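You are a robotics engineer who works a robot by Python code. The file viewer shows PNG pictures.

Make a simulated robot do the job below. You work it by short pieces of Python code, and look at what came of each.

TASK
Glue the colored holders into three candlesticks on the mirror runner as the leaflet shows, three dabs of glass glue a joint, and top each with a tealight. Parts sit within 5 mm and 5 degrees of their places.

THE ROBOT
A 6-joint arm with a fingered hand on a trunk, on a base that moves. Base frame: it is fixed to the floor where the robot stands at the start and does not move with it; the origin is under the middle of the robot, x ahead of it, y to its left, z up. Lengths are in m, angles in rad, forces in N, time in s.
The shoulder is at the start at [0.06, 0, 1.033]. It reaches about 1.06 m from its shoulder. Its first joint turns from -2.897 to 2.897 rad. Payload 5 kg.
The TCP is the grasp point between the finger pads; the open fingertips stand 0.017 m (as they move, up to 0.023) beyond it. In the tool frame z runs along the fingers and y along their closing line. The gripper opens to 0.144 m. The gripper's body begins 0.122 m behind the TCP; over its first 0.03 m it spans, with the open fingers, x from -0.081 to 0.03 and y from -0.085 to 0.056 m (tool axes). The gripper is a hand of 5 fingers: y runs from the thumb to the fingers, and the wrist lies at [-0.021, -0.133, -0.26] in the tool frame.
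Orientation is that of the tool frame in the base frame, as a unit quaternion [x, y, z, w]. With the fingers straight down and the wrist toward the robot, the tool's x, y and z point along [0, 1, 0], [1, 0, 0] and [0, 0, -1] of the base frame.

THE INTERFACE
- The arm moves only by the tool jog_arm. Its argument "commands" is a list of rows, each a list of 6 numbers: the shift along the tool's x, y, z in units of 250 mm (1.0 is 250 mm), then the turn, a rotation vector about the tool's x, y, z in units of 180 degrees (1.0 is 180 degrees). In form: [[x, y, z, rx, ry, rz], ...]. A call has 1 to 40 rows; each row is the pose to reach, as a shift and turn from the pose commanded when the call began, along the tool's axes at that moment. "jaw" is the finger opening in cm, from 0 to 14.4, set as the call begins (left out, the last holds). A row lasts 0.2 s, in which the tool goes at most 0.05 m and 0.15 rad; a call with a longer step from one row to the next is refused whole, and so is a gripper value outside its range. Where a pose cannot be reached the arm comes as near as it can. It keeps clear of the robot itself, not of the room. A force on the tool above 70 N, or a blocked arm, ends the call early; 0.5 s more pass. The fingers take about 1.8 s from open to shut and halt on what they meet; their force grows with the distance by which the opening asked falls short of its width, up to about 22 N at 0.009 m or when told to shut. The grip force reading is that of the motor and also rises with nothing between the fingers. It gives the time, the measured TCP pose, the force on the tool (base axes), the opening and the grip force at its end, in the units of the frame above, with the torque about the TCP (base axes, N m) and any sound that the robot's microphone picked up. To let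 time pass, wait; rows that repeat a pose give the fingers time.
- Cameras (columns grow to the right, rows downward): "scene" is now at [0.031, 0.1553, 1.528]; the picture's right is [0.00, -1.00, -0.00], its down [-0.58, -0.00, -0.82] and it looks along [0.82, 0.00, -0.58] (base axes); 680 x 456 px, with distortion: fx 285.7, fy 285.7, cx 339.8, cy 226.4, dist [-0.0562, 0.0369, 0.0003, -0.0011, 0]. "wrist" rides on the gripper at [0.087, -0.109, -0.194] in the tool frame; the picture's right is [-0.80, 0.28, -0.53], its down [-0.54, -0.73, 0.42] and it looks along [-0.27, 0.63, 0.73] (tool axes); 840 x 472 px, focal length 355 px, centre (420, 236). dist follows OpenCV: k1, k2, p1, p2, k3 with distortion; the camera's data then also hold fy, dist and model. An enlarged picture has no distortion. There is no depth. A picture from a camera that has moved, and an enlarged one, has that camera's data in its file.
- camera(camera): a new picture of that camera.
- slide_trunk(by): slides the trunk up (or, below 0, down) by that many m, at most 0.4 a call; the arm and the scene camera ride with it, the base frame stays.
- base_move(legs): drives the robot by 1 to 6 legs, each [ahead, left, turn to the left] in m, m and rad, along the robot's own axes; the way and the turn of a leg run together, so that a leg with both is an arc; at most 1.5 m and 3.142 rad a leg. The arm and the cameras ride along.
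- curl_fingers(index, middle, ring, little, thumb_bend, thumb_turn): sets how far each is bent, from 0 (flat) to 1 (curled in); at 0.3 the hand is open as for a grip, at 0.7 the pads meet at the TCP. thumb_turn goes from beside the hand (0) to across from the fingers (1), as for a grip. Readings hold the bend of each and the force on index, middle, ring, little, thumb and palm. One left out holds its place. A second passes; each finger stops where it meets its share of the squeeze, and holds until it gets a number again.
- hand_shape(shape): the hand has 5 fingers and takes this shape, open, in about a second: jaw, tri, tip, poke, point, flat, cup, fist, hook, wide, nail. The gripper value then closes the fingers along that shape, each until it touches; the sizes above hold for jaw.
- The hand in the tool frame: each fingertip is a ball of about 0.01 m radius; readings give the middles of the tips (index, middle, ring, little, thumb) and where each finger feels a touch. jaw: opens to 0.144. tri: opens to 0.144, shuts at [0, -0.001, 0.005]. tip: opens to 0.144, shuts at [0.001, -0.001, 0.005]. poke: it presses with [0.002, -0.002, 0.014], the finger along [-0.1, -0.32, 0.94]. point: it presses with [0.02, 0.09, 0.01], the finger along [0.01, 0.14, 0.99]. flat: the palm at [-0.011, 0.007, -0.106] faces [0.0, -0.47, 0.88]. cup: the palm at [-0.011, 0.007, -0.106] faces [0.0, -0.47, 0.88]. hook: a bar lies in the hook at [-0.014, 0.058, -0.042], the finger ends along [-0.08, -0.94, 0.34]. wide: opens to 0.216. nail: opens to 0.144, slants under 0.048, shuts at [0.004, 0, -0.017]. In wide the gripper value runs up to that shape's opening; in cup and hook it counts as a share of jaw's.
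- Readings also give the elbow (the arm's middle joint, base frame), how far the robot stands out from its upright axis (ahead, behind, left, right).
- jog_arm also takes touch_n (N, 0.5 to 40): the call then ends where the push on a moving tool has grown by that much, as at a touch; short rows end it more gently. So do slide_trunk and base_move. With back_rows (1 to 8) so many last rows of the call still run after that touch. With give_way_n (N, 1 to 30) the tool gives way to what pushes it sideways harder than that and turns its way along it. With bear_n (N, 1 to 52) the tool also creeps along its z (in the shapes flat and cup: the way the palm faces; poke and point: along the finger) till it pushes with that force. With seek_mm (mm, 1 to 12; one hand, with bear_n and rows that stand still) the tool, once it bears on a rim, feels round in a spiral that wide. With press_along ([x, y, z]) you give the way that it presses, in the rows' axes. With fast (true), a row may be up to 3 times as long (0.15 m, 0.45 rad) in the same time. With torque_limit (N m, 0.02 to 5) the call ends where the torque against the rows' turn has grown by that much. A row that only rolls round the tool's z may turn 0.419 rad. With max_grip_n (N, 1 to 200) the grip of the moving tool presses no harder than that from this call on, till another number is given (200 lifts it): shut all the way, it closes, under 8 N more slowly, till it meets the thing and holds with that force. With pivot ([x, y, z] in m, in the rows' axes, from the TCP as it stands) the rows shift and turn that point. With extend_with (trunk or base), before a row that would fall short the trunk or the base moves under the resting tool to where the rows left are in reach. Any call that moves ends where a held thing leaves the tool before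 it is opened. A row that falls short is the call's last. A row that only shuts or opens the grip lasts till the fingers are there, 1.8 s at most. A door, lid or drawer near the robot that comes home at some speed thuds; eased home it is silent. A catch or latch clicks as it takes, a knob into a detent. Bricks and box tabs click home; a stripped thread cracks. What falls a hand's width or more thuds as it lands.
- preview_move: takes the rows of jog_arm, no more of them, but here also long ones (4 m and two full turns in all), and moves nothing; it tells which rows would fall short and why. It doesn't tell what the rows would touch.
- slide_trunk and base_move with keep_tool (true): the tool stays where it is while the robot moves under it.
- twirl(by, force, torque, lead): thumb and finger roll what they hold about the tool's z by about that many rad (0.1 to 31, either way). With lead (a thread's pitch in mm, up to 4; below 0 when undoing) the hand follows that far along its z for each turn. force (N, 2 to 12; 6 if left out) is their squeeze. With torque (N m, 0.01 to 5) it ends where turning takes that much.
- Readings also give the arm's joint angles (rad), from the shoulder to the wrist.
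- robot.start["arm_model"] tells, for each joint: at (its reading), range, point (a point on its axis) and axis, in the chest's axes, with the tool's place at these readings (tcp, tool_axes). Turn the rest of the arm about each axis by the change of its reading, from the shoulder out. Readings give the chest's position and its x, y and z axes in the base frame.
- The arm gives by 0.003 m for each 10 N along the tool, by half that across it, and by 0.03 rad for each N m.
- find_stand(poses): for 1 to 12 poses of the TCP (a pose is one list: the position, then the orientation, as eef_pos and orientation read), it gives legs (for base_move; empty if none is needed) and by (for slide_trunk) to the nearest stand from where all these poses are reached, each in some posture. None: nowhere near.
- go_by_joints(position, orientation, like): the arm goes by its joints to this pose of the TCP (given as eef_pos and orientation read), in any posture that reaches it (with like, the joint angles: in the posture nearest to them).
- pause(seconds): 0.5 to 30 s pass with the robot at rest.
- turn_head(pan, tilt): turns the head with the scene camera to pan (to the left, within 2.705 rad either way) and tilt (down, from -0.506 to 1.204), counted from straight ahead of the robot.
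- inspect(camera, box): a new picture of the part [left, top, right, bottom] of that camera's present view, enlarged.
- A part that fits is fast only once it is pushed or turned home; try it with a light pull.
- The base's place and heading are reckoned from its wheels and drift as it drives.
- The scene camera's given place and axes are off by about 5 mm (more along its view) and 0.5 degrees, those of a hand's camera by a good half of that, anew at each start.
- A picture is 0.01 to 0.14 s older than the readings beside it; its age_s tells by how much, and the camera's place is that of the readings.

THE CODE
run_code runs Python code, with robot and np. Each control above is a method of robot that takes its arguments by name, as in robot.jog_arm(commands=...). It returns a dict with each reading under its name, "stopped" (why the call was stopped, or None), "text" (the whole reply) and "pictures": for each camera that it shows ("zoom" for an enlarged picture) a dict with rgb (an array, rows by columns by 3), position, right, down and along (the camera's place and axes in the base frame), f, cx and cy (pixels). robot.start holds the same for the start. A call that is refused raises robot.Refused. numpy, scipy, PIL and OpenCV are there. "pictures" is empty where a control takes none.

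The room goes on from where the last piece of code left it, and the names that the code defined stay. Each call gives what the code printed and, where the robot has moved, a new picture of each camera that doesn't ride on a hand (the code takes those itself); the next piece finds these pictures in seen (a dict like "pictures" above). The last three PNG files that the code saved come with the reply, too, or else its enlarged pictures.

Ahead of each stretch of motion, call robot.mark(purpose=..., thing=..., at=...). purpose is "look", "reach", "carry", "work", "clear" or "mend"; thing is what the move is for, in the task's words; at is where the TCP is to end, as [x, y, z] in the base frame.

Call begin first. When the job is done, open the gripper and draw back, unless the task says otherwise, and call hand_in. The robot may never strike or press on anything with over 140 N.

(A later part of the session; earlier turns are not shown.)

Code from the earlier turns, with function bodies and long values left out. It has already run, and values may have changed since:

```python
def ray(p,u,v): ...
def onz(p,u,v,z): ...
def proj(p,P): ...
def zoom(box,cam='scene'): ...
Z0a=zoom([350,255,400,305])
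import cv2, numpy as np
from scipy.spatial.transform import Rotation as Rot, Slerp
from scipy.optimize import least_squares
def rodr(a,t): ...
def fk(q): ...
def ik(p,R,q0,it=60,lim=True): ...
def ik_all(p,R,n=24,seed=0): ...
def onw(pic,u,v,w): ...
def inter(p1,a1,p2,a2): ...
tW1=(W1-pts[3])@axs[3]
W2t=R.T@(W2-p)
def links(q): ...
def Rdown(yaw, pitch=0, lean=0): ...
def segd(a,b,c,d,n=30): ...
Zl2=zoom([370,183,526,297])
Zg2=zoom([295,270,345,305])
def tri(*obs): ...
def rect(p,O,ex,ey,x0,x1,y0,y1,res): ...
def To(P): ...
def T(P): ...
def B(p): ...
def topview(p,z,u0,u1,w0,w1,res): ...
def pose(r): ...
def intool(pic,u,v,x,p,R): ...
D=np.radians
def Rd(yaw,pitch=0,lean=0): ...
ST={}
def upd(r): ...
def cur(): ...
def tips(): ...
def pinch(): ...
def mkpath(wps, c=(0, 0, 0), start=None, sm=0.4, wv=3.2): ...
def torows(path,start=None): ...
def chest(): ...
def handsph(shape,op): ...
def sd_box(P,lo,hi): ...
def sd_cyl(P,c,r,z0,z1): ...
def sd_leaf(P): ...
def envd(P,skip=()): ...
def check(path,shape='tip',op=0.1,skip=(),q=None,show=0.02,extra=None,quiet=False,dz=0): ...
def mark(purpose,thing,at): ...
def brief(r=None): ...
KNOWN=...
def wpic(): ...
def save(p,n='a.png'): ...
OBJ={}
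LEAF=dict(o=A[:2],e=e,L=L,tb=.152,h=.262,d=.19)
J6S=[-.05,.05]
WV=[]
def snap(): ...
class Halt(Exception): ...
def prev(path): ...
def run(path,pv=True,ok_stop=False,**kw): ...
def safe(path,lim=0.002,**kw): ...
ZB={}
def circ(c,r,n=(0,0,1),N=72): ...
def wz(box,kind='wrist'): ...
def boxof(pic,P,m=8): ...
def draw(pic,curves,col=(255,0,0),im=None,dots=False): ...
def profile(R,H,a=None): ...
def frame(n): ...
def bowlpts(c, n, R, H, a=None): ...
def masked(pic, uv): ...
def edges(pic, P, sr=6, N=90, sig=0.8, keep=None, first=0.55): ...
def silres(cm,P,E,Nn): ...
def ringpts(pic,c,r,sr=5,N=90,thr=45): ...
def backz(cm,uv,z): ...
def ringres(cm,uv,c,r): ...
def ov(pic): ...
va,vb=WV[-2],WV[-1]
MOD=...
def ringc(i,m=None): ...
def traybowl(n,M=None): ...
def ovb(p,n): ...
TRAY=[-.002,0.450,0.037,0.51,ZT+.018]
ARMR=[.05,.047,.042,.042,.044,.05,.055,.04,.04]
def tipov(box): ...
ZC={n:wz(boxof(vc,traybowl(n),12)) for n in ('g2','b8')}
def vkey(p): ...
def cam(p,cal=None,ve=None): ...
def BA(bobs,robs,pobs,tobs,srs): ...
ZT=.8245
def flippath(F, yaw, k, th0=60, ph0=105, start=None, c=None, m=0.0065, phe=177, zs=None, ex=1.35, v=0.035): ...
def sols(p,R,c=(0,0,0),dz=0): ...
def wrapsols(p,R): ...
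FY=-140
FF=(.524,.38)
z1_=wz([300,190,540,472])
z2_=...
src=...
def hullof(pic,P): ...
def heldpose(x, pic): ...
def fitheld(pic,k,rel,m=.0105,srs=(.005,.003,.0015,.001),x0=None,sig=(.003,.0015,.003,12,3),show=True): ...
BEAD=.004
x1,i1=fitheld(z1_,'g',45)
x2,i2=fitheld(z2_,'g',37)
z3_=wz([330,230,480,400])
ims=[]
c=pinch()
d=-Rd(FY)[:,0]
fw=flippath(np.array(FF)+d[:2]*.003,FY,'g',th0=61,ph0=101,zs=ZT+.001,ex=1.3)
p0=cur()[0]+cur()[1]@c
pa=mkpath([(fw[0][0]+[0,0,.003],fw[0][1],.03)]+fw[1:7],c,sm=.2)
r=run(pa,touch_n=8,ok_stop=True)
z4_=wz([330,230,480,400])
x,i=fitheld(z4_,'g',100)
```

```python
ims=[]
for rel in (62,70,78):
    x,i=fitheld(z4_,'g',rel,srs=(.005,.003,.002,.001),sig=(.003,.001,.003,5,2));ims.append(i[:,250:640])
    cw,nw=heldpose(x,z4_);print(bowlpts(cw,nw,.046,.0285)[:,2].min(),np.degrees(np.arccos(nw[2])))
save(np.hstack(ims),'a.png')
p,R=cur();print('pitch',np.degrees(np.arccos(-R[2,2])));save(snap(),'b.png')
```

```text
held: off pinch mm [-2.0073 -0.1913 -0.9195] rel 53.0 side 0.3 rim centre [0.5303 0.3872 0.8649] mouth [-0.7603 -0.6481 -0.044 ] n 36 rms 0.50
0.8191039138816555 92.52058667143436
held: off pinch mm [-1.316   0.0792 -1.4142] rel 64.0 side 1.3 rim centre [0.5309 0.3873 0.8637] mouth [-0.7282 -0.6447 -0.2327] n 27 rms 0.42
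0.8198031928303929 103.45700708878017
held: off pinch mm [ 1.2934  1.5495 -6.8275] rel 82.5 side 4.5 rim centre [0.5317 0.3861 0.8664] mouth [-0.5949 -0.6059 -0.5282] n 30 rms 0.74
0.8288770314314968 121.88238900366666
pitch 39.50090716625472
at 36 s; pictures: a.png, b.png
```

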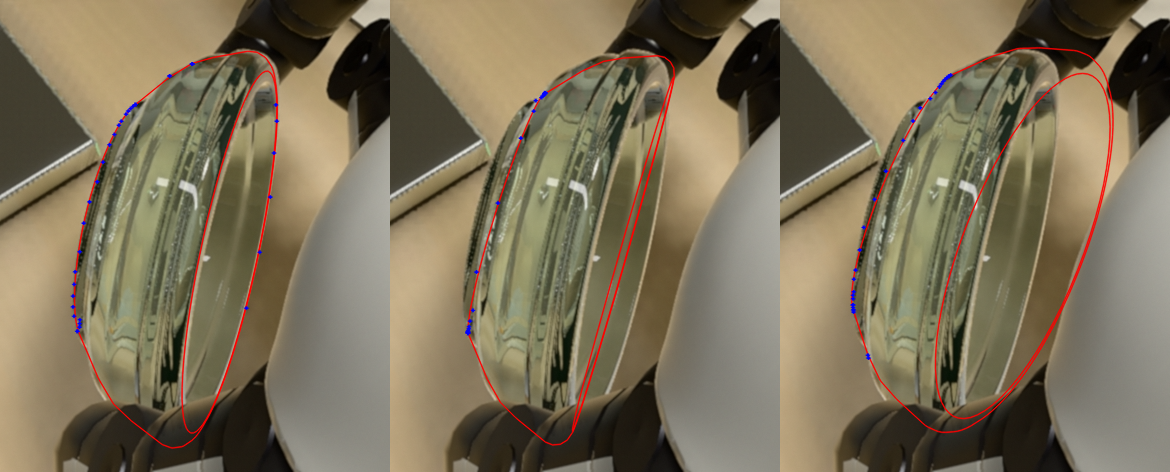

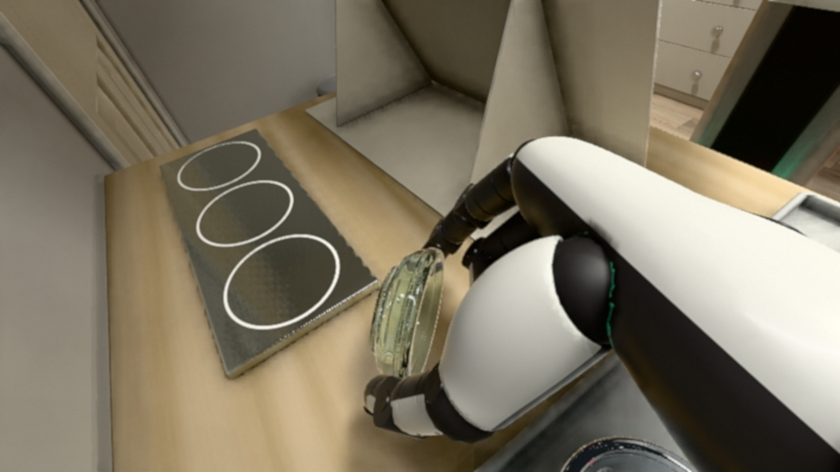

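```python
ve_,vf=WV[-2],WV[-1]
zm=wz([150,115,390,390])
save(np.vstack([draw(zm,[circ(ringc(i),MOD['mir'][5]) for i in range(3)]),draw(z2_,[circ(ringc(i),MOD['mir'][5]) for i in range(3)])]),'a.png')
def fitmir(pics,srs=(.008,.004,.002),m0=None,fixz=None,idx=(0,1,2),show=True):
    m=np.array(MOD['mir'] if m0 is None else m0);free=[0,1,2]+([] if fixz else [3])
    if fixz: m[3]=fixz
    for sr in srs:
        Es=[(p,i,ringpts(p,ringc(i,m),m[5],sr=max(3,sr*p['f']/np.linalg.norm(cam(p)['position']-ringc(i,m))),N=60)) for p in pics for i in idx]
        def f(x):
            mm=m.copy();mm[free]=x;return np.concatenate([ringres(cam(p),E,ringc(i,mm),mm[5]) for p,i,E in Es if len(E)])
        s=least_squares(f,m[free],loss='soft_l1',f_scale=.5,x_scale=.001);m[free]=s.x
    if show: print('mirror',m,'rms %.2f'%np.sqrt(np.mean(s.fun**2)),len(s.fun))
    return m
for p in (zm,z2_,ZC['mir'],ZB['mir'],va): fitmir([p])
```

```text
mirror [0.6574 0.4586 0.0348 0.8328 0.1117 0.0489] rms 0.13 180
mirror [0.6561 0.4577 0.0357 0.8353 0.1117 0.0489] rms 0.21 161
mirror [0.6587 0.4569 0.0318 0.8324 0.1117 0.0489] rms 0.09 177
mirror [0.6582 0.4569 0.0311 0.8326 0.1117 0.0489] rms 0.11 154
mirror [0.6583 0.4568 0.0309 0.8326 0.1117 0.0489] rms 0.07 107
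at 36 s; pictures: a.png
```

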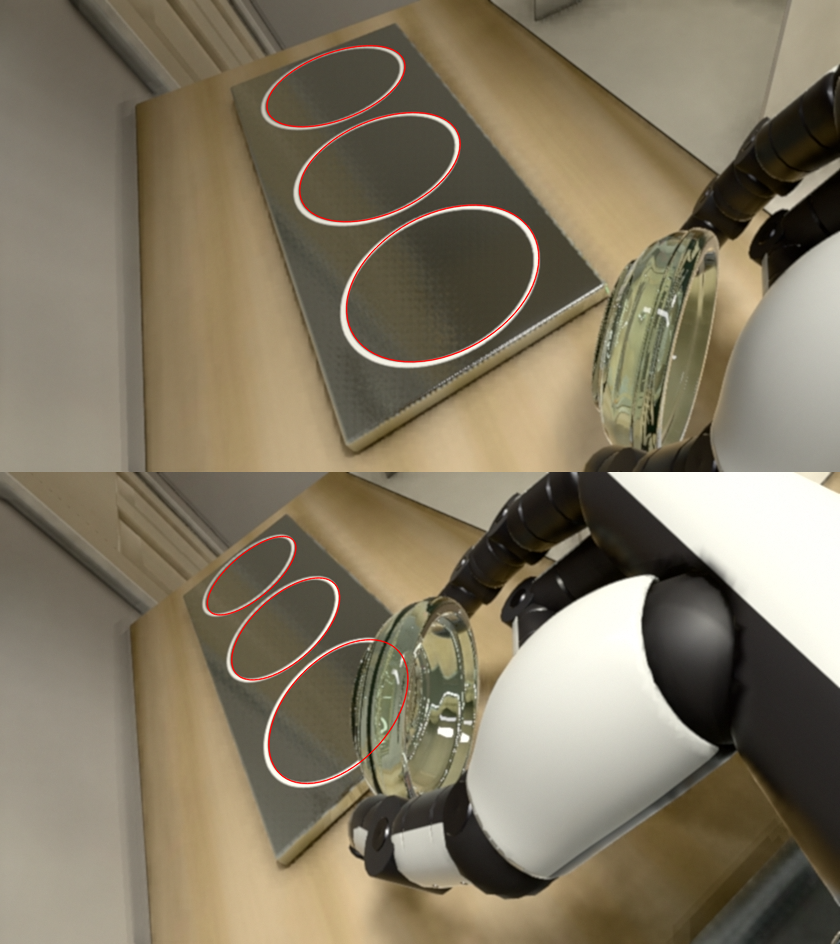

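```python
ZT=.8195;MIR=[(.597,.39,ZT),(.947,.53,.8326)];LEAF['h']=1.087-ZT;TRAY[4]=.8425
def flippath(F,yaw,k,th0=60,ph0=105,m=.007,phe=177,zs=None,ex=1.2,v=.04,yaw1=None):
    zs=ZT if zs is None else zs
    a=.004;rho=MOD['R'][k]-a;d=-Rd(yaw)[:,0]
    ph=np.linspace(ph0,phe,13);P=D(ph)
    h=a+rho*np.sin(P)-m*np.cos(P);s=a*P-(rho*np.cos(P)+m*np.sin(P));s=(s-s[-1])*ex
    th=np.interp(ph,[ph0,118,128,145,168,phe],[th0,th0-2,th0-8,32,5,0])
    return [(np.r_[F[0],F[1],zs+hh]+d*ss,Rd(yaw,t),v,.55) for hh,ss,t in zip(h,s,th)]
c=pinch();p0=cur()[0]+cur()[1]@c
fw=flippath(FF,FY,'g',th0=57,ph0=106,zs=ZT+.001);print([w[0] for w in fw])
mark('mend','green holder',np.r_[FF,ZT+.016])
pa=mkpath([(p0+[0,0,.006],Rd(FY,41),.04),(fw[0][0]+[0,0,.006]-d*.003,fw[0][1],.08,.5),(fw[0][0]+[0,0,.001],fw[0][1],.03)]+fw[1:7],c,sm=.2);safe(pa,op=.086,show=.02)
r=run(pa,touch_n=8,ok_stop=True);brief();print(r['text'].split('touch:')[1].split('\n')[0])
z4_=wz([330,230,480,400]);x,i=fitheld(z4_,'g',103,sig=(.003,.001,.003,8,2));save(np.hstack([z4_['rgb'][:,150:690],i[:,150:690]]),'a.png')
```

```text
[array([0.5623, 0.4121, 0.8668]), array([0.5579, 0.4085, 0.866 ]), array([0.5537, 0.4049, 0.8649]), array([0.5495, 0.4014, 0.8633]), array([0.5455, 0.3981, 0.8613]), array([0.5418, 0.3949, 0.8589]), array([0.5383, 0.392 , 0.8561]), array([0.535 , 0.3893, 0.853 ]), array([0.5321, 0.3868, 0.8496]), array([0.5295, 0.3846, 0.8459]), array([0.5273, 0.3828, 0.842 ]), array([0.5255, 0.3812, 0.8379]), array([0.524 , 0.38  , 0.8337])]
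rows 11 ikerr 0.0000 maxdq 0.09 q_end [-0.4   1.23  0.93 -1.29  1.92  2.64] |q6|min 1.92 {}
stop: stopped in row 11: the held thing left the tool; the commanded pose is now the measured one
t 39.9 tcp [0.538  0.3882 0.8591] pinch [0.5397 0.3918 0.8549] F [0.4089 0.3046 0.4   ] M [-0.0082  0.0208 -0.03  ] open 0.0487 ff [0.3, 0.1, 0.0, 0.1, 0.0, 0.1] tips [0.0014 0.0336 0.0059] [-0.0007 -0.037   0.0052] q [-0.407  1.23   0.941 -1.302  1.916  2.683]
  > joints allow a turn about the tool's z of: [0.349, -2.967]
  > stopped in row 11: the held thing left the tool; the commanded pose is now the measured one
Traceback (most recent call last):
  File "code41", line 14, in <module>
    r=run(pa,touch_n=8,ok_stop=True);brief();print(r['text'].split('touch:')[1].split('\n')[0])
                                                   ~~~~~~~~~~~~~~~~~~~~~~~~~^^^
IndexError: list index out of range
at 40 s; pictures: scene
```

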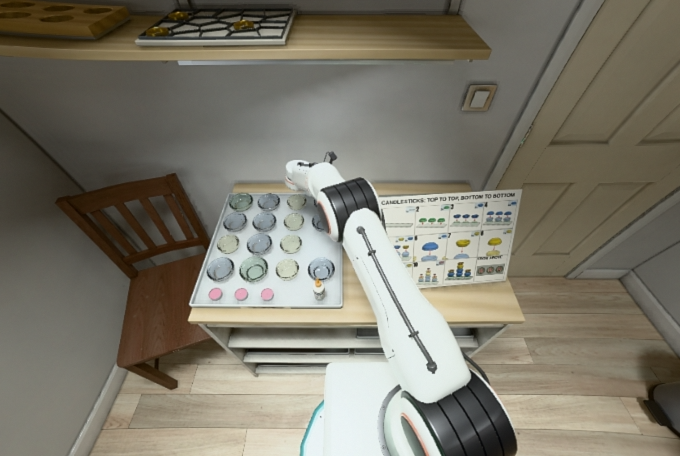

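```python
print(r['text']);v=snap();save(v,'a.png');zq=wz([200,200,520,472]);save(zq,'b.png')
```

```text
time: 39.9
eef_pos: [0.9879, 0.136, 0.8591]
orientation: [0.945, -0.068, 0.319, 0.022]
wrist_force: [0.5, -0.1, 0.4]
torque: [0.01, 0.02, -0.03]
opening: 0.0487
gripper_force: 0.0
shape: tip
bend: [0.56, 0.93, 0.95, 0.96, 0.56, 1.0]
finger forces: [0.3, 0.1, 0.0, 0.1, 0.0, 0.1]
fingertips: [[0.0014, 0.0336, 0.0059], [-0.012, -0.0055, -0.0665], [-0.0353, -0.0101, -0.0787], [-0.0518, -0.0128, -0.0878], [-0.0007, -0.037, 0.0052]]
joint angles: [-0.407, 1.23, 0.0, 0.941, -1.302, 1.916, 2.683]
elbow: [0.6847, -0.0364, 1.2552]
joints allow a turn about the tool's z of: [0.349, -2.967]
trunk travel left (down, up): [-0.581, 0.009]
robot x, y, heading: [0.4951, -0.3911, 0.74]
stands out: [0.795, 0.319, 0.334, 0.319]
chest position: [0.4963, -0.3908, 1.1726]
chest axes: [[0.7404, 0.6722, -0.0017], [-0.6722, 0.7404, -0.0012], [0.0004, 0.002, 1.0]]
head pan, tilt: [-0.002, 0.881]
stopped in row 11: the held thing left the tool; the commanded pose is now the measured one
at 40 s; pictures: a.png, b.png
```

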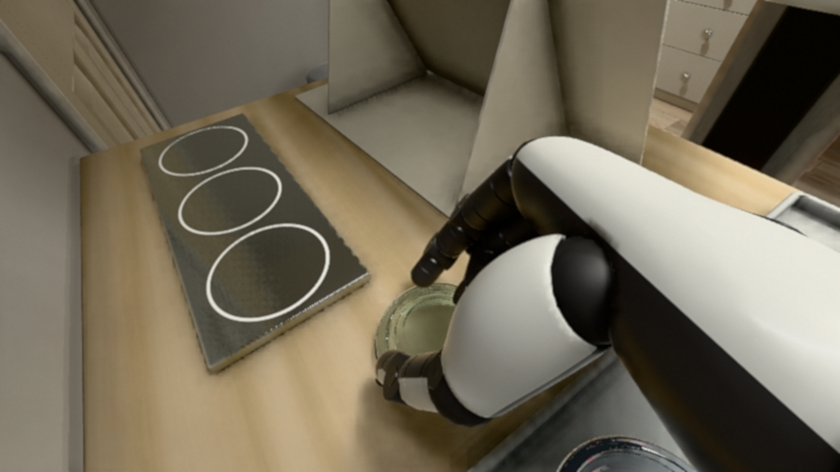

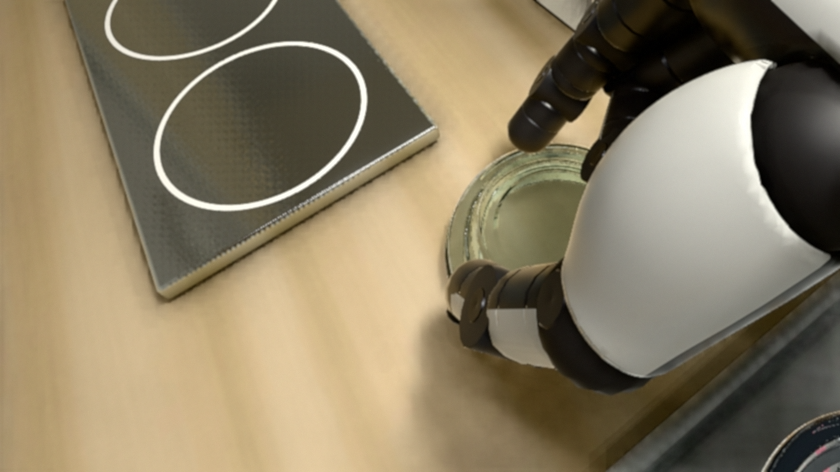

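```python
src=r'''
def fitrest(pics,k,xy,zr,up,srs=(.005,.003,.0015,.001),fitz=False,keep=None,R=None,H=None,quiet=False):
    # a holder at rest: xy of its axis, zr the height of its rim plane
    Rk,Hk=R or MOD['R'][k],H or MOD['H'][k];n=[0,0,1 if up else -1];x=np.r_[xy,zr];x0=x.copy();sig=np.array([.02,.02,.004 if fitz else .0001])
    for sr in srs:
        Es=[edges(p,bowlpts(x,n,Rk,Hk),sr=max(2.5,sr*p['f']/np.linalg.norm(cam(p)['position']-x)),N=120,sig=1.0 if p['f']>500 else .6,keep=keep) for p in pics]
        def f(x):
            o=np.concatenate([silres(cam(p),bowlpts(x,n,Rk,Hk),E,Nn)/(p['f']/np.linalg.norm(cam(p)['position']-x)*.0005) for p,(E,Nn) in zip(pics,Es) if len(E)])
            return np.r_[np.sign(o)*np.sqrt(np.log1p(o*o)),(x-x0)/sig]
        s=least_squares(f,x,x_scale=.001);x=s.x
    if not quiet: print('rest',x,'n',[len(E) for E,_ in Es],'rms %.2f'%np.sqrt(np.mean(s.fun**2)))
    ims=[draw(p,[E],col=(0,0,255),dots=True,im=draw(p,[hullof(p,bowlpts(x,n,Rk,Hk))]+([] if up else [circ(x+[0,0,Hk],Rk*.64)]))) for p,(E,_) in zip(pics,Es)]
    return x,ims
'''
exec(src);open('/workdir/lib8.py','w').write(src)
print(onz(cam(zq),545,250,ZT+.005))
x,ims=fitrest([zq],'g',onz(cam(zq),548,250,ZT+.005)[:2],ZT,False);save(ims[0],'a.png')
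# bottle, from the head camera at this stand and at the start
cg=cam(Zg2)
tip_old=Z0a.copy();tip_old['kind']='scene'
base=onz(cg,339,353,.8235);print('base',base)
def hz(cm,u,v,xy):
    o,d=ray(cm,u,v);t=(np.array(xy)-o[:2])@d[:2]/(d[:2]@d[:2]);return o+t*d
print('tip',hz(cg,301,95,base[:2]),'cap top',hz(cg,310,162,base[:2]),'width',np.linalg.norm(hz(cg,246,240,base[:2])-hz(cg,393,215,base[:2])))
co=cam(tip_old);bo=onz(co,346,322,.8235);print(bo)
for n,(u,v) in dict(tip=(366,89),captop=(361,150),capbot=(359,174),shoulder=(354,212),l=(306,217),r=(404,209),cl=(334,150),cr=(389,150)).items(): print(n,hz(co,u,v,bo[:2]))
```

```text
[0.5258 0.3839 0.8245]
rest [0.5259 0.3816 0.8195] n [41] rms 0.76
base [0.3817 0.0794 0.8235]
tip [0.381  0.0792 0.9484] cap top [0.381  0.0792 0.9188] width 0.03333840865967826
[0.3884 0.0835 0.8235]
tip [0.3877 0.0844 0.9363]
captop [0.388  0.0842 0.9083]
capbot [0.388  0.084  0.8971]
shoulder [0.3878 0.0844 0.8787]
l [0.3775 0.0968 0.8739]
r [0.3977 0.0709 0.8836]
cl [0.3823 0.0911 0.907 ]
cr [0.3935 0.0768 0.91  ]
at 40 s; pictures: a.png
```

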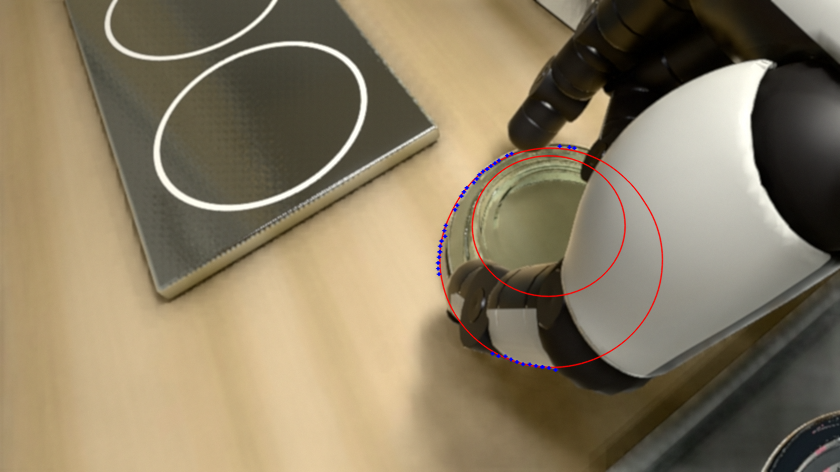

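```python
OBJ['gp']=[.525,.381,.046,ZT,ZT+.0285];OBJ['glue']=[.383,.081,.017,.8235,.938]
def Rside(az,e,up=1):
    # fingers point along azimuth az (deg from +w toward +u), e below level; up=1: index side up
    z=np.array([np.sin(D(az))*np.cos(D(e)),np.cos(D(az))*np.cos(D(e)),-np.sin(D(e))]);x=np.array([0,0,1.])-z*z[2];x*=up/np.linalg.norm(x)
    return np.stack([x,np.cross(z,x),z],1)
Gb=np.array([.383,.081,.866])
for up,e in ((1,20),(-1,12)):
    for az in (-40,-20,0,20,40,60):
        R=Rside(az,e,up);p=Gb-R@np.array([0,0,.005]);ss=wrapsols(p,R)
        o=check([(p,R)],shape='tri',op=.05,skip=('glue',),quiet=True,q=np.insert(ss[0],2,0)) if ss else None
        print(up,az,ss,o and sorted(o['best'].items(),key=lambda kv:kv[1][0])[:2])
def Rdab(nt,tau,al,rho):
    # nt: nozzle direction in the tool; bottle leans by tau toward azimuth al (deg from +w toward +u); rho: roll, 0 = wrist highest
    n=-np.array([np.sin(D(tau))*np.sin(D(al)),np.sin(D(tau))*np.cos(D(al)),np.cos(D(tau))])
    upv=np.array([0,0,1.])-n*n[2];upv/=np.linalg.norm(upv);upv=Rot.from_rotvec(n*D(rho)).apply(upv)
    wt=W2t-nt*(W2t@nt);wt/=np.linalg.norm(wt)
    return np.stack([n,upv,np.cross(n,upv)],1)@np.stack([nt,wt,np.cross(nt,wt)],1).T
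nt=np.array([np.cos(D(20)),0,-np.sin(D(20))]);tipt=np.array([0,0,.005])+nt*.072
for i in (0,2):
  for al in (30,60,90,120,150,180):
    R=Rdab(nt,55,al,0);p=ringc(i)-R@tipt;ss=wrapsols(p,R)
    o=check([(p,R)],shape='tri',op=.035,quiet=True,q=np.insert(ss[0],2,0)) if ss else None
    print(i,al,(p+R@W2t).round(3),ss,o and sorted(o['best'].items(),key=lambda kv:kv[1][0])[:2])
```

```text
1 -40 [[-1.15, 1.04, 2.58, -2.67, 1.84, -1.93], [-1.15, 1.04, 2.59, 1.64, -1.84, 2.37]] [('plate', (-0.0594, 'forearm', 0)), ('trayrim', (-0.004, 'rPIP', 0))]
1 -20 [[-1.32, 0.95, 2.4, -2.0, 1.53, -2.01], [-1.32, 0.95, 2.4, 2.03, -1.53, 2.02]] [('plate', (-0.0186, 'j6', 0)), ('trayrim', (-0.0067, 'rPIP', 0))]
1 0 [[-1.3, 0.95, 2.16, -1.61, 1.56, -2.27], [-1.3, 0.95, 2.16, 2.45, -1.56, 1.79]] [('table', (0.0035, 'lPIP', 0)), ('trayrim', (0.0088, 'rPIP', 0))]
1 20 [[-1.22, 1.01, 1.88, -1.39, 1.74, -2.51], [-1.22, 1.01, 1.88, 2.82, -1.74, 1.7]] [('table', (0.0045, 'lDIP', 0)), ('trayrim', (0.008, 'rDIP', 0))]
1 40 [[-1.11, 1.11, 1.6, -1.3, 2.01, -2.71], [-1.11, 1.11, 1.6, -3.11, -2.01, 1.77]] [('trayrim', (-0.0014, 'rDIP', 0)), ('table', (0.0043, 'lPIP', 0))]
1 60 [[-0.98, 1.23, 1.32, -1.29, 2.32, -2.89], [-0.98, 1.23, 1.32, -2.72, -2.32, 1.96]] [('trayrim', (-0.0144, 'lDIP', 0)), ('table', (0.0011, 'lPIP', 0))]
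-1 -40 [[0.2, 0.94, 2.45, 1.11, 1.7, 0.93], [0.2, 0.94, 2.45, -1.0, -1.7, -1.18]] [('table', (-0.0131, 'cam', 0)), ('trayrim', (0.0143, 'iDIP', 0))]
-1 -20 [[-0.03, 1.04, 2.62, 1.46, 2.1, 0.56], [-0.03, 1.04, 2.62, -0.25, -2.1, -1.15]] [('plate', (-0.0202, 'j6', 0)), ('trayrim', (0.0146, 'iDIP', 0))]
-1 0 [[-0.71, 1.1, 2.66, 2.04, 2.72, 0.57], [-0.71, 1.1, 2.66, 1.23, -2.72, -0.24]] [('plate', (-0.0738, 'j6', 0)), ('trayrim', (0.0183, 'tIP', 0))]
-1 20 [[-1.21, 0.99, 2.56, -2.93, 2.04, 1.33], [-1.21, 0.99, 2.56, 1.58, -2.04, -0.44]] [('plate', (-0.0599, 'wrist', 0)), ('trayrim', (0.0161, 'tIP', 0))]
-1 40 [[-1.32, 0.93, 2.36, -2.33, 1.72, 1.31], [-1.32, 0.93, 2.36, 1.87, -1.73, -0.78]] [('plate', (0.0092, 'j6', 0)), ('b8', (0.0149, 'itip', 0))]
-1 60 [[-1.28, 0.95, 2.1, -1.97, 1.7, 1.09], [-1.28, 0.95, 2.1, 2.21, -1.7, -1.02]] [('b8', (0.0069, 'itip', 0)), ('trayrim', (0.0147, 'ttip', 0))]
0 30 [0.574 0.315 1.07 ] [[-0.04, 0.89, 1.58, -2.31, 0.38, 0.77], [-0.04, 0.89, 1.58, 1.02, -0.38, -2.18]] [('leaflet', (-0.0089, 'cam', 0)), ('mirror', (0.0196, 'itip', 0))]
0 60 [0.515 0.376 1.07 ] [[-0.13, 1.03, 1.28, -1.57, 0.83, 0.19], [-0.13, 1.03, 1.28, 2.01, -0.83, -2.52]] [('mirror', (0.0196, 'itip', 0)), ('table', (0.0327, 'itip', 0))]
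0 90 [0.494 0.459 1.07 ] [[-0.14, 1.33, 0.71, -1.4, 1.45, -0.11], [-0.14, 1.33, 0.71, 2.58, -1.45, -2.41]] [('mirror', (0.0196, 'itip', 0)), ('wall', (0.0296, 'back1', 0))]
0 120 [0.517 0.541 1.07 ] [] None
0 150 [0.578 0.601 1.07 ] [] None
0 180 [0.661 0.622 1.07 ] [] None
2 30 [0.798 0.322 1.07 ] [[0.33, 0.97, 1.41, 2.93, 0.17, 1.66], [0.33, 0.97, 1.41, -0.13, -0.17, -1.4]] [('leaflet', (-0.0211, 'cam', 0)), ('mirror', (0.02, 'itip', 0))]
2 60 [0.738 0.383 1.07 ] [[0.21, 1.08, 1.2, -1.59, 0.54, 0.12], [0.21, 1.08, 1.2, 1.82, -0.54, -2.75]] [('mirror', (0.0196, 'itip', 0)), ('leaflet', (0.026, 'forearm', 0))]
2 90 [0.717 0.466 1.07 ] [[0.16, 1.38, 0.61, -1.35, 1.2, -0.22], [0.16, 1.38, 0.61, 2.45, -1.2, -2.71]] [('mirror', (0.0197, 'itip', 0)), ('wall', (0.0225, 'back1', 0))]
2 120 [0.74  0.548 1.07 ] [] None
2 150 [0.801 0.608 1.07 ] [] None
2 180 [0.884 0.629 1.07 ] [] None
at 40 s; pictures: none, as the robot has not moved
```

```python
src=r'''
from scipy.optimize import minimize
def qof(p,R,q0):
    C,Rc=chest();q,e=ik(Rc.T@(np.array(p)-C),Rc.T@R,np.array(q0,float),it=150)
    if e>1e-3: raise Halt('no ik %.3f'%e)
    return q
def Q7(*a): return np.insert(np.array(a,float),2,0)
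def fkw(q):
    C,Rc=chest();p,R,pts,axs=fk(q);return C+Rc@p,Rc@R
def clearq(Qs,nm,S,rr,skip=()):
    C,Rc=chest();Ps=[]
    for q in Qs:
        p,R,pts,axs=fk(q);Wc=pts[3]+tW1*axs[3]
        Ps.append(np.r_[S@R.T+p,Wc-np.array([0,.04,.08,.12,.16,.22,.3])[:,None]*axs[3],Wc+np.array(J6S)[:,None]*axs[4]])
    P=np.array(Ps);r2=np.r_[rr,ARMR];E=envd((P.reshape(-1,3))@Rc.T+C,skip)
    d=np.min(list(E.values()),0).reshape(len(Qs),-1)-r2
    col=np.hypot(P[...,0]-.06,P[...,1])-.11-r2;col[:,len(rr)+5:len(rr)+7]=1
    return np.minimum(d,col).min(1)
def jroute(qa,qb,shape='tip',op=.1,extra=None,skip=(),margin=.035,v=.24,N=14):
    nm,S,rr=handsph(shape,op)
    if extra is not None: S=np.r_[S,np.array(extra)[:,:3]];rr=np.r_[rr,np.array(extra)[:,3]]
    s=np.linspace(0,1,N+1)[:,None];c0=clearq([qa,qb],nm,S,rr,skip)
    need=np.minimum(margin,np.minimum(c0[0]-.002+s[:,0]*.15,c0[1]-.002+(1-s[:,0])*.15))
    def Qs(x):
        b1=np.insert(x[:6],2,0);b2=np.insert(x[6:],2,0);return qa+(qb-qa)*s+np.sin(np.pi*s)*b1+np.sin(2*np.pi*s)*b2
    def res(x):
        Q=Qs(x);cl=clearq(Q,nm,S,rr,skip);F=[fk(q)[0] for q in Q]
        return np.r_[np.maximum(need-cl,0)*120,x*.5,np.diff(F,axis=0).ravel()*6,np.maximum(.3-Q[:,5],0)*8,np.maximum(-.1-Q[:,1],0)*10,np.maximum(Q[:,3]-2.42,0)*10,np.maximum(.2-Q[:,3],0)*10,np.maximum(np.abs(Q[:,4])-2.75,0)*10,np.maximum(Q[:,5]-2.7,0)*10]
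    best=None
    for x0 in (np.zeros(12),np.r_[0,-.3,0,0,0,0,np.zeros(6)]):
        o=least_squares(res,x0,diff_step=None,max_nfev=14)
        if best is None or o.cost<best.cost: best=o
        if (clearq(Qs(best.x),nm,S,rr,skip)-need).min()>-.004: break
    Q=Qs(best.x)
    return [fkw(q)+(v,.68) for q in Q[1:]]
def tcpw(P,R,c,v,om=None):
    w=(np.array(P,float)-R@np.array(c),R,v)
    return w if om is None else w+(om,)
def qnow(): return np.array(ST['r']['joint angles'],float)
'''
exec(src);open('/workdir/lib9.py','w').write(src)
import time
p0,R0=cur()
Rb=Rside(10,21,1);cb=np.array([0,0,.005]);Gb=np.array([.383,.081,.867])
up1=(p0+[-.01,0,.05],Rd(-135,32),.12)
pre=tcpw(Gb-Rb[:,2]*.06+[0,0,.012],Rb,cb,.2)
qa=qof(up1[0],up1[1],qnow());qb=qof(pre[0],pre[1],Q7(-1.26,.98,2,-1.5,1.65,-2.4));print(qa,qb)
t0=time.time();wp=jroute(qa,qb,'tri',.09);print(time.time()-t0)
pa=mkpath([up1]+wp);o=check(pa,'tri',.09,show=.04);print(prev(pa));print(np.array([p for p,R in pa])[::4])
```

```text
[-0.4024  1.082   0.      1.0478 -1.2649  1.8832  2.5554] [-1.3997  0.8647  0.      2.0923 -1.3596  1.6776 -2.4482]
0.5622243881225586
rows 52 ikerr 0.0000 maxdq 0.12 q_end [-1.4   0.86  2.09 -1.36  1.68 -2.45] |q6|min 1.66 {'table': (0.0207, 'mtip', 0), 'leaflet': (0.0323, 'mtip', 4), 'trayrim': (0.0337, 'lDIP', 0), 'glue': (0.0333, 'mtip', 27), 'gp': (0.0016, 'mtip', 0), 'plate': (0.0231, 'back1', 51)}
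would fall short: row 21 (row 21: joint 6 at its end (1 is at the shoulder); short by 0.004 m and 3.229 rad; another posture of the arm reaches the last pose; with extend_with the robot looks for a place from which the rows are in reach)
[[ 0.5367  0.3882  0.8654]
 [ 0.4787  0.3441  0.9531]
 [ 0.4082  0.2304  1.0139]
 [ 0.3736  0.1275  1.0301]
 [ 0.3555  0.0577  1.0221]
 [ 0.3455  0.0149  1.0068]
 [ 0.3422 -0.0074  0.9912]
 [ 0.3439 -0.0139  0.9787]
 [ 0.347  -0.0091  0.9696]
 [ 0.3491  0.0021  0.9617]
 [ 0.3504  0.0142  0.951 ]
 [ 0.3546  0.022   0.9348]
 [ 0.3656  0.0225  0.9135]]
at 40 s; pictures: scene
```

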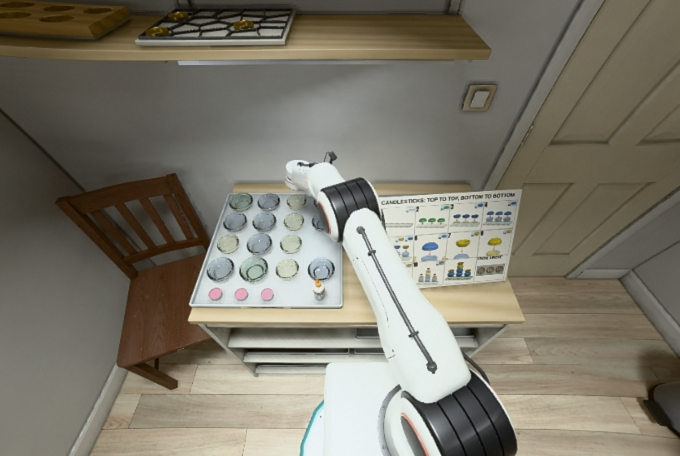

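```python
src=r'''
def torows(path,start=None):
    p0,R0=start or cur();out=[];last=np.zeros(3)
    for p,R in path:
        v=Rot.from_matrix(R0.T@R).as_rotvec();n=np.linalg.norm(v)
        if n>1e-6:
            alt=v*(1-2*np.pi/n)
            if np.linalg.norm(alt-last)<np.linalg.norm(v-last): v=alt
        last=v;out.append([float(x) for x in np.r_[R0.T@(p-p0)/0.25,v/np.pi]])
    return out
def touchtxt():
    t=ST['r']['text'];return t.split('touch:')[1].split('\n')[0] if '\ntouch:' in t else None
KNOWN+=["joints allow a turn about the tool's z of"]
CT=np.array([.087,-.109,-.194]);CAX=np.array([[-.80,.28,-.53],[-.54,-.73,.42],[-.27,.63,.73]])
def wuv(pose,P):
    p,R=pose;X=((np.atleast_2d(P)-p)@R-CT)@CAX.T;return np.c_[420+354.7*X[:,0]/X[:,2],236+354.7*X[:,1]/X[:,2]]
'''
exec(src);open('/workdir/lib10.py','w').write(src)
print(prev(pa))
for i in range(4,18,2): print(i,pa[i][0],wuv(pa[i],[.525,.381,.835]).round())
```

```text
every row is in reach
4 [0.4787 0.3441 0.9531] [[346. 335.]]
6 [0.4375 0.2888 0.99  ] [[283. 295.]]
8 [0.4082 0.2304 1.0139] [[244. 239.]]
10 [0.3878 0.1754 1.0265] [[234. 176.]]
12 [0.3736 0.1275 1.0301] [[254. 120.]]
14 [0.3633 0.0885 1.0276] [[296.  81.]]
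16 [0.3555 0.0577 1.0221] [[348.  66.]]
at 40 s; pictures: scene
```

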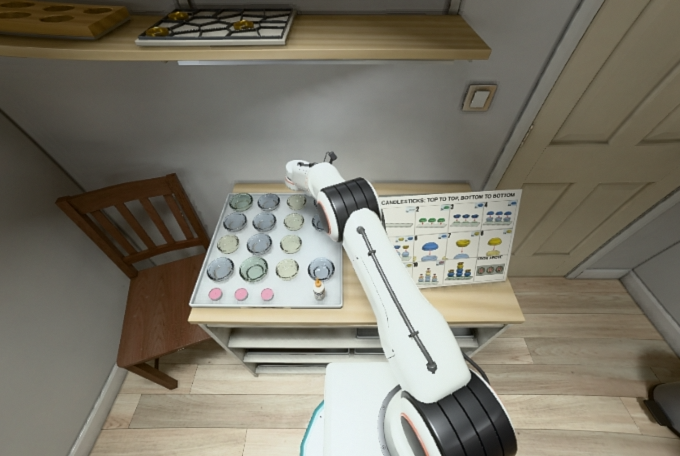

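```python
mark('reach','glass glue bottle',Gb)
pa=mkpath([up1]+wp[:3]);check(pa,'tip',.06,show=.03)
r=run(pa,jaw=8.0);brief();v=snap()
zp=wz(boxof(v,bowlpts([.525,.381,ZT],[0,0,-1],.046,.0285),14))
x,ims=fitrest([zp],'g',[.525,.381],ZT,False,fitz=True);save(np.vstack([zp['rgb'],ims[0]]),'a.png');GP=x
r=upd(robot.hand_shape(shape='tri'));print(r['bend'],r['fingertips'])
pa=mkpath(wp[3:]);safe(pa,shape='tri',op=.08,show=.03)
r=run(pa,jaw=6.5);brief();print(r['bend'],r['fingertips']);v=snap();save(v,'b.png')
zb=wz(boxof(v,np.r_[circ([.383,.081,.823],.02),circ([.383,.081,.942],.02)],10));save(zb,'c.png')
```

```text
rows 11 ikerr 0.0000 maxdq 0.10 q_end [-0.7   0.48  1.69 -1.15  1.79  1.9 ] |q6|min 1.79 {'gp': (0.0021, 'itip', 0)}
t 42.7 tcp [0.3917 0.1936 1.0248] pinch [0.3915 0.1935 1.0205] F [-0.7583 -0.3937 -0.5   ] M [-0.0134 -0.0149 -0.02  ] open 0.0794 ff [0.0, 0.0, 0.1, 0.1, 0.1, 0.0] tips [-0.0005  0.0504  0.0045] [ 0.     -0.0517  0.0039] q [-0.707  0.485  1.681 -1.148  1.792  1.895]
rest [0.5189 0.377  0.828 ] n [116] rms 0.67
[0.3, 0.32, 0.95, 0.96, 0.33, 0.98] [[0.0119, 0.082, 0.0051], [-0.0128, 0.0776, 0.006], [-0.0354, -0.01, -0.0781], [-0.0518, -0.0128, -0.0878], [0.0003, -0.0813, 0.0024]]
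rows 42 ikerr 0.0000 maxdq 0.12 q_end [-1.4   0.87  2.09 -1.36  1.68 -2.45] |q6|min 1.66 {'plate': (0.0233, 'back1', 41)}
t 53.8 tcp [0.372  0.0208 0.9035] pinch [0.3725 0.0277 0.9073] F [-0.3568  0.0522  0.1   ] M [0.006  0.0216 0.01  ] open 0.0656 ff [0.0, 0.0, 0.1, 0.0, 0.0, 0.0] tips [0.0124 0.0427 0.0059] [-0.0005 -0.044   0.0043] q [-1.4    0.864  2.093 -1.363  1.681 -2.452]
[0.51, 0.52, 0.95, 0.96, 0.52, 1.0] [[0.0124, 0.0427, 0.0059], [-0.0117, 0.0432, 0.0058], [-0.0346, -0.0098, -0.0786], [-0.0518, -0.0128, -0.0878], [-0.0005, -0.044, 0.0043]]
at 54 s; pictures: scene, a.png, b.png, c.png
```

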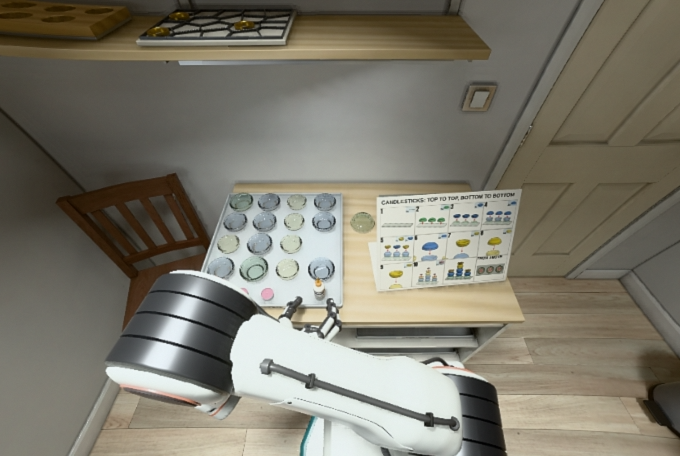

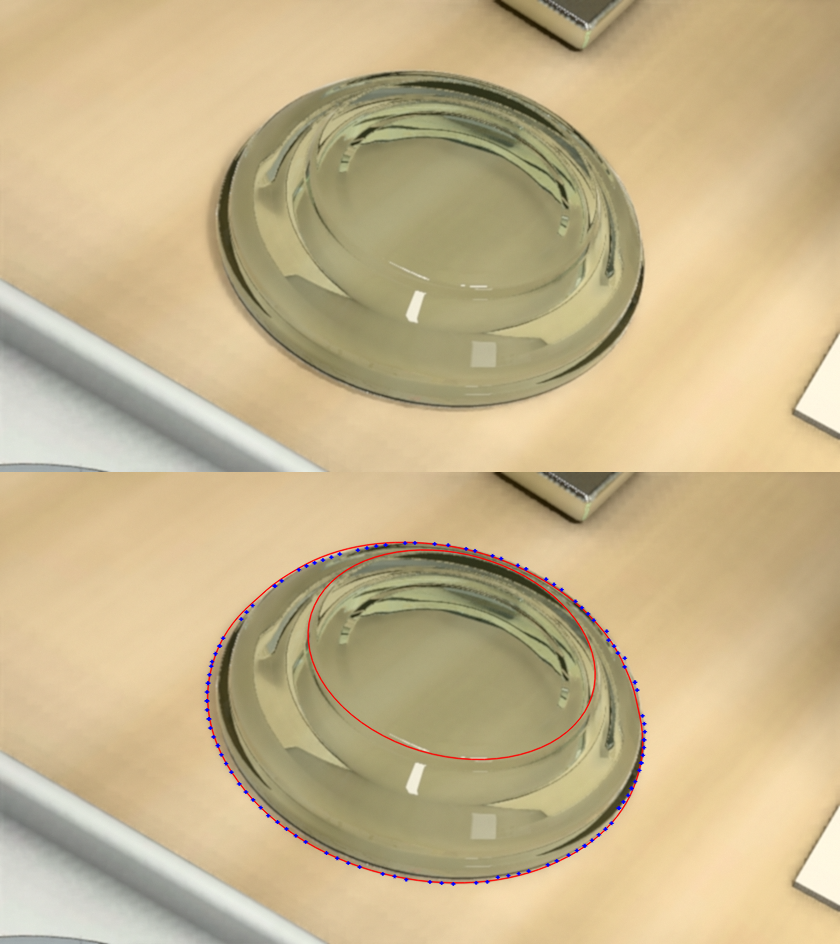

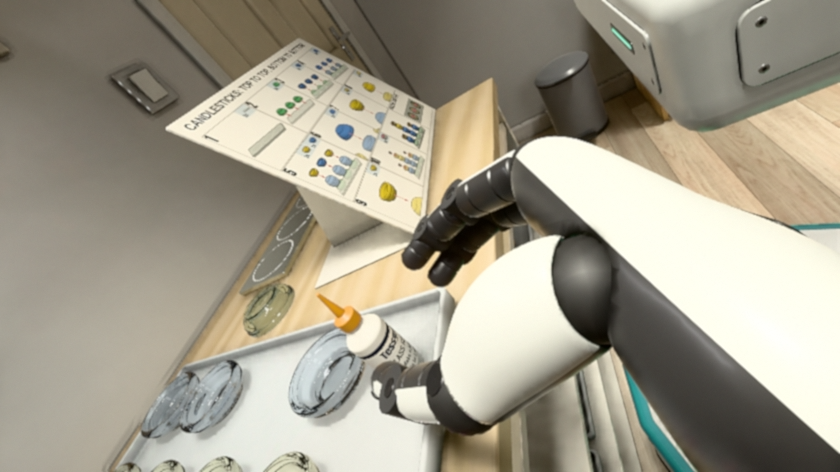

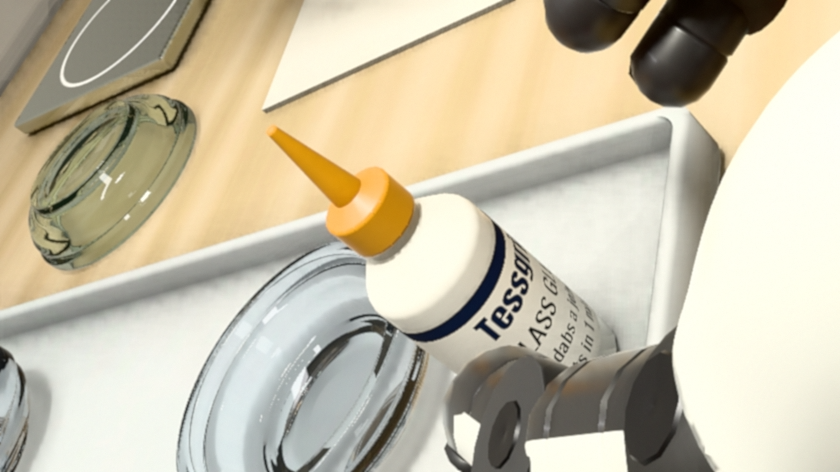

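```python
Zg3=wz([295,270,345,305],'scene');save(Zg3,'a.png')
print('tip',tri((cam(zb),272,130),(cam(Zg2),301,95)))
cb_=cam(zb)
X=tri((cam(zb),272,130),(cam(Zg2),301,95))[0]
def bottle(tip,n):
    # n: from bottom to nozzle
    n=np.array(n,float);return [circ(tip-n*s,r_,n) for s,r_ in BOT]
BOT=[(0,.0012),(.027,.0046),(.028,.009),(.040,.009),(.044,.008),(.052,.0155),(.056,.0167),(.114,.0167)]
save(draw(zb,bottle(X,[0,0,1])),'b.png')
print(tri((cam(zb),264,110),(cam(Zl2),18,235)))
```

```text
tip (array([0.3805, 0.0846, 0.9373]), [0.0009, 0.0009])
(array([0.5424, 0.2922, 0.8196]), [0.0004, 0.0004])
at 54 s; pictures: a.png, b.png
```

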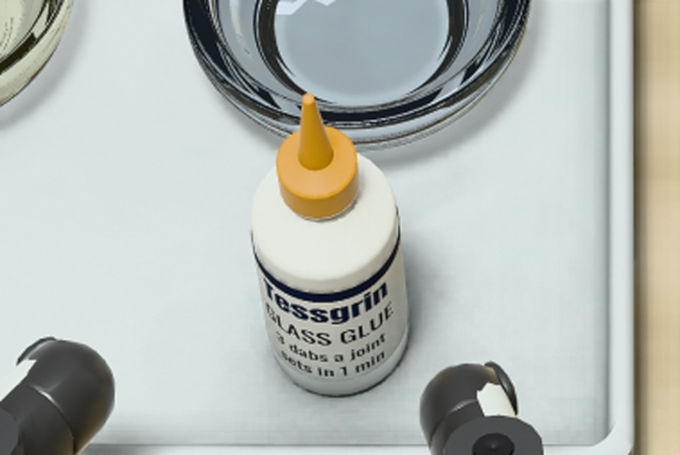

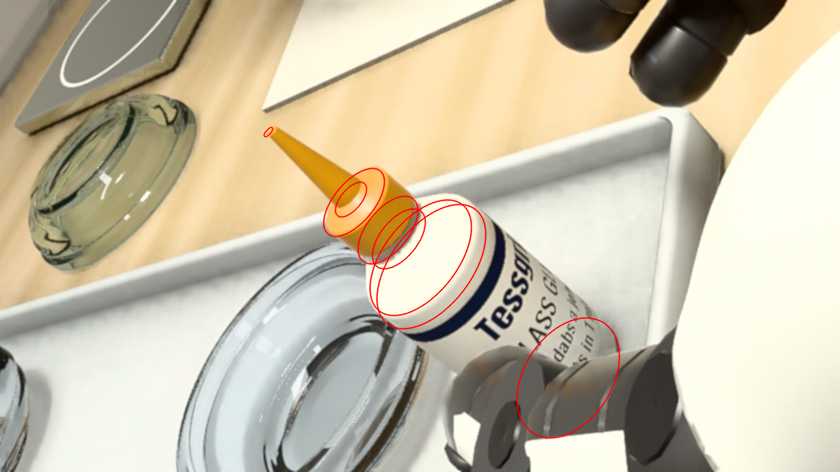

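```python
BP=np.array([.3812,.0845]);OBJ['glue']=[*BP,.017,.8235,.938];Gb=np.r_[BP,.867];cb=np.array([0,-.0005,.005])
pa=mkpath([(Gb-Rb[:,2]*.02+[0,0,.002],Rb,.07),(Gb,Rb,.04)],cb,sm=.3);safe(pa,shape='tri',op=.066,skip=('glue',))
r=run(pa,touch_n=5,ok_stop=True);brief()
r=upd(robot.jog_arm(commands=[[0]*6],jaw=0,max_grip_n=4));brief();print(r['fingertips'],r['gripper_force'])
zb=wz([290,220,520,440]);save(draw(zb,bottle(np.r_[BP,.9373],[0,0,1])),'a.png')
```

```text
rows 8 ikerr 0.0000 maxdq 0.03 q_end [-1.25  0.97  2.02 -1.48  1.62 -2.42] |q6|min 1.62 {'table': (0.0066, 'lPIP', 7), 'trayrim': (0.0088, 'rDIP', 7)}
t 57.0 tcp [0.3811 0.0804 0.8675] pinch [0.3817 0.0873 0.8713] F [-0.0817  0.2082 -0.5   ] M [0.0134 0.0149 0.01  ] open 0.0656 ff [0.1, 0.1, 0.0, 0.1, 0.0, 0.0] tips [0.0124 0.0427 0.0059] [-0.0005 -0.044   0.0043] q [-1.253  0.967  2.021 -1.489  1.632 -2.417]
t 58.9 tcp [0.3808 0.0801 0.8678] pinch [0.3769 0.0881 0.8715] F [-0.5275  0.6097  0.6   ] M [ 0.0282  0.0015 -0.05  ] open 0.0246 ff [3.3, 1.4, 0.0, 0.1, 5.1, 0.0] tips [0.0117 0.0192 0.0067] [ 0.0003 -0.0296  0.0041] q [-1.253  0.967  2.023 -1.489  1.63  -2.417]
  > mean force: [0.02, -0.03, 0.36]
  > touch: [[0.0117, 0.0127, 0.0042], [-0.0123, 0.0131, 0.0051], -, -, [-0.0001, -0.0199, 0.0035]]
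[[0.0117, 0.0192, 0.0067], [-0.0125, 0.0222, 0.0061], [-0.0349, -0.0102, -0.08], [-0.0515, -0.0112, -0.0898], [0.0003, -0.0296, 0.0041]] 3.8
at 59 s; pictures: scene, a.png
```

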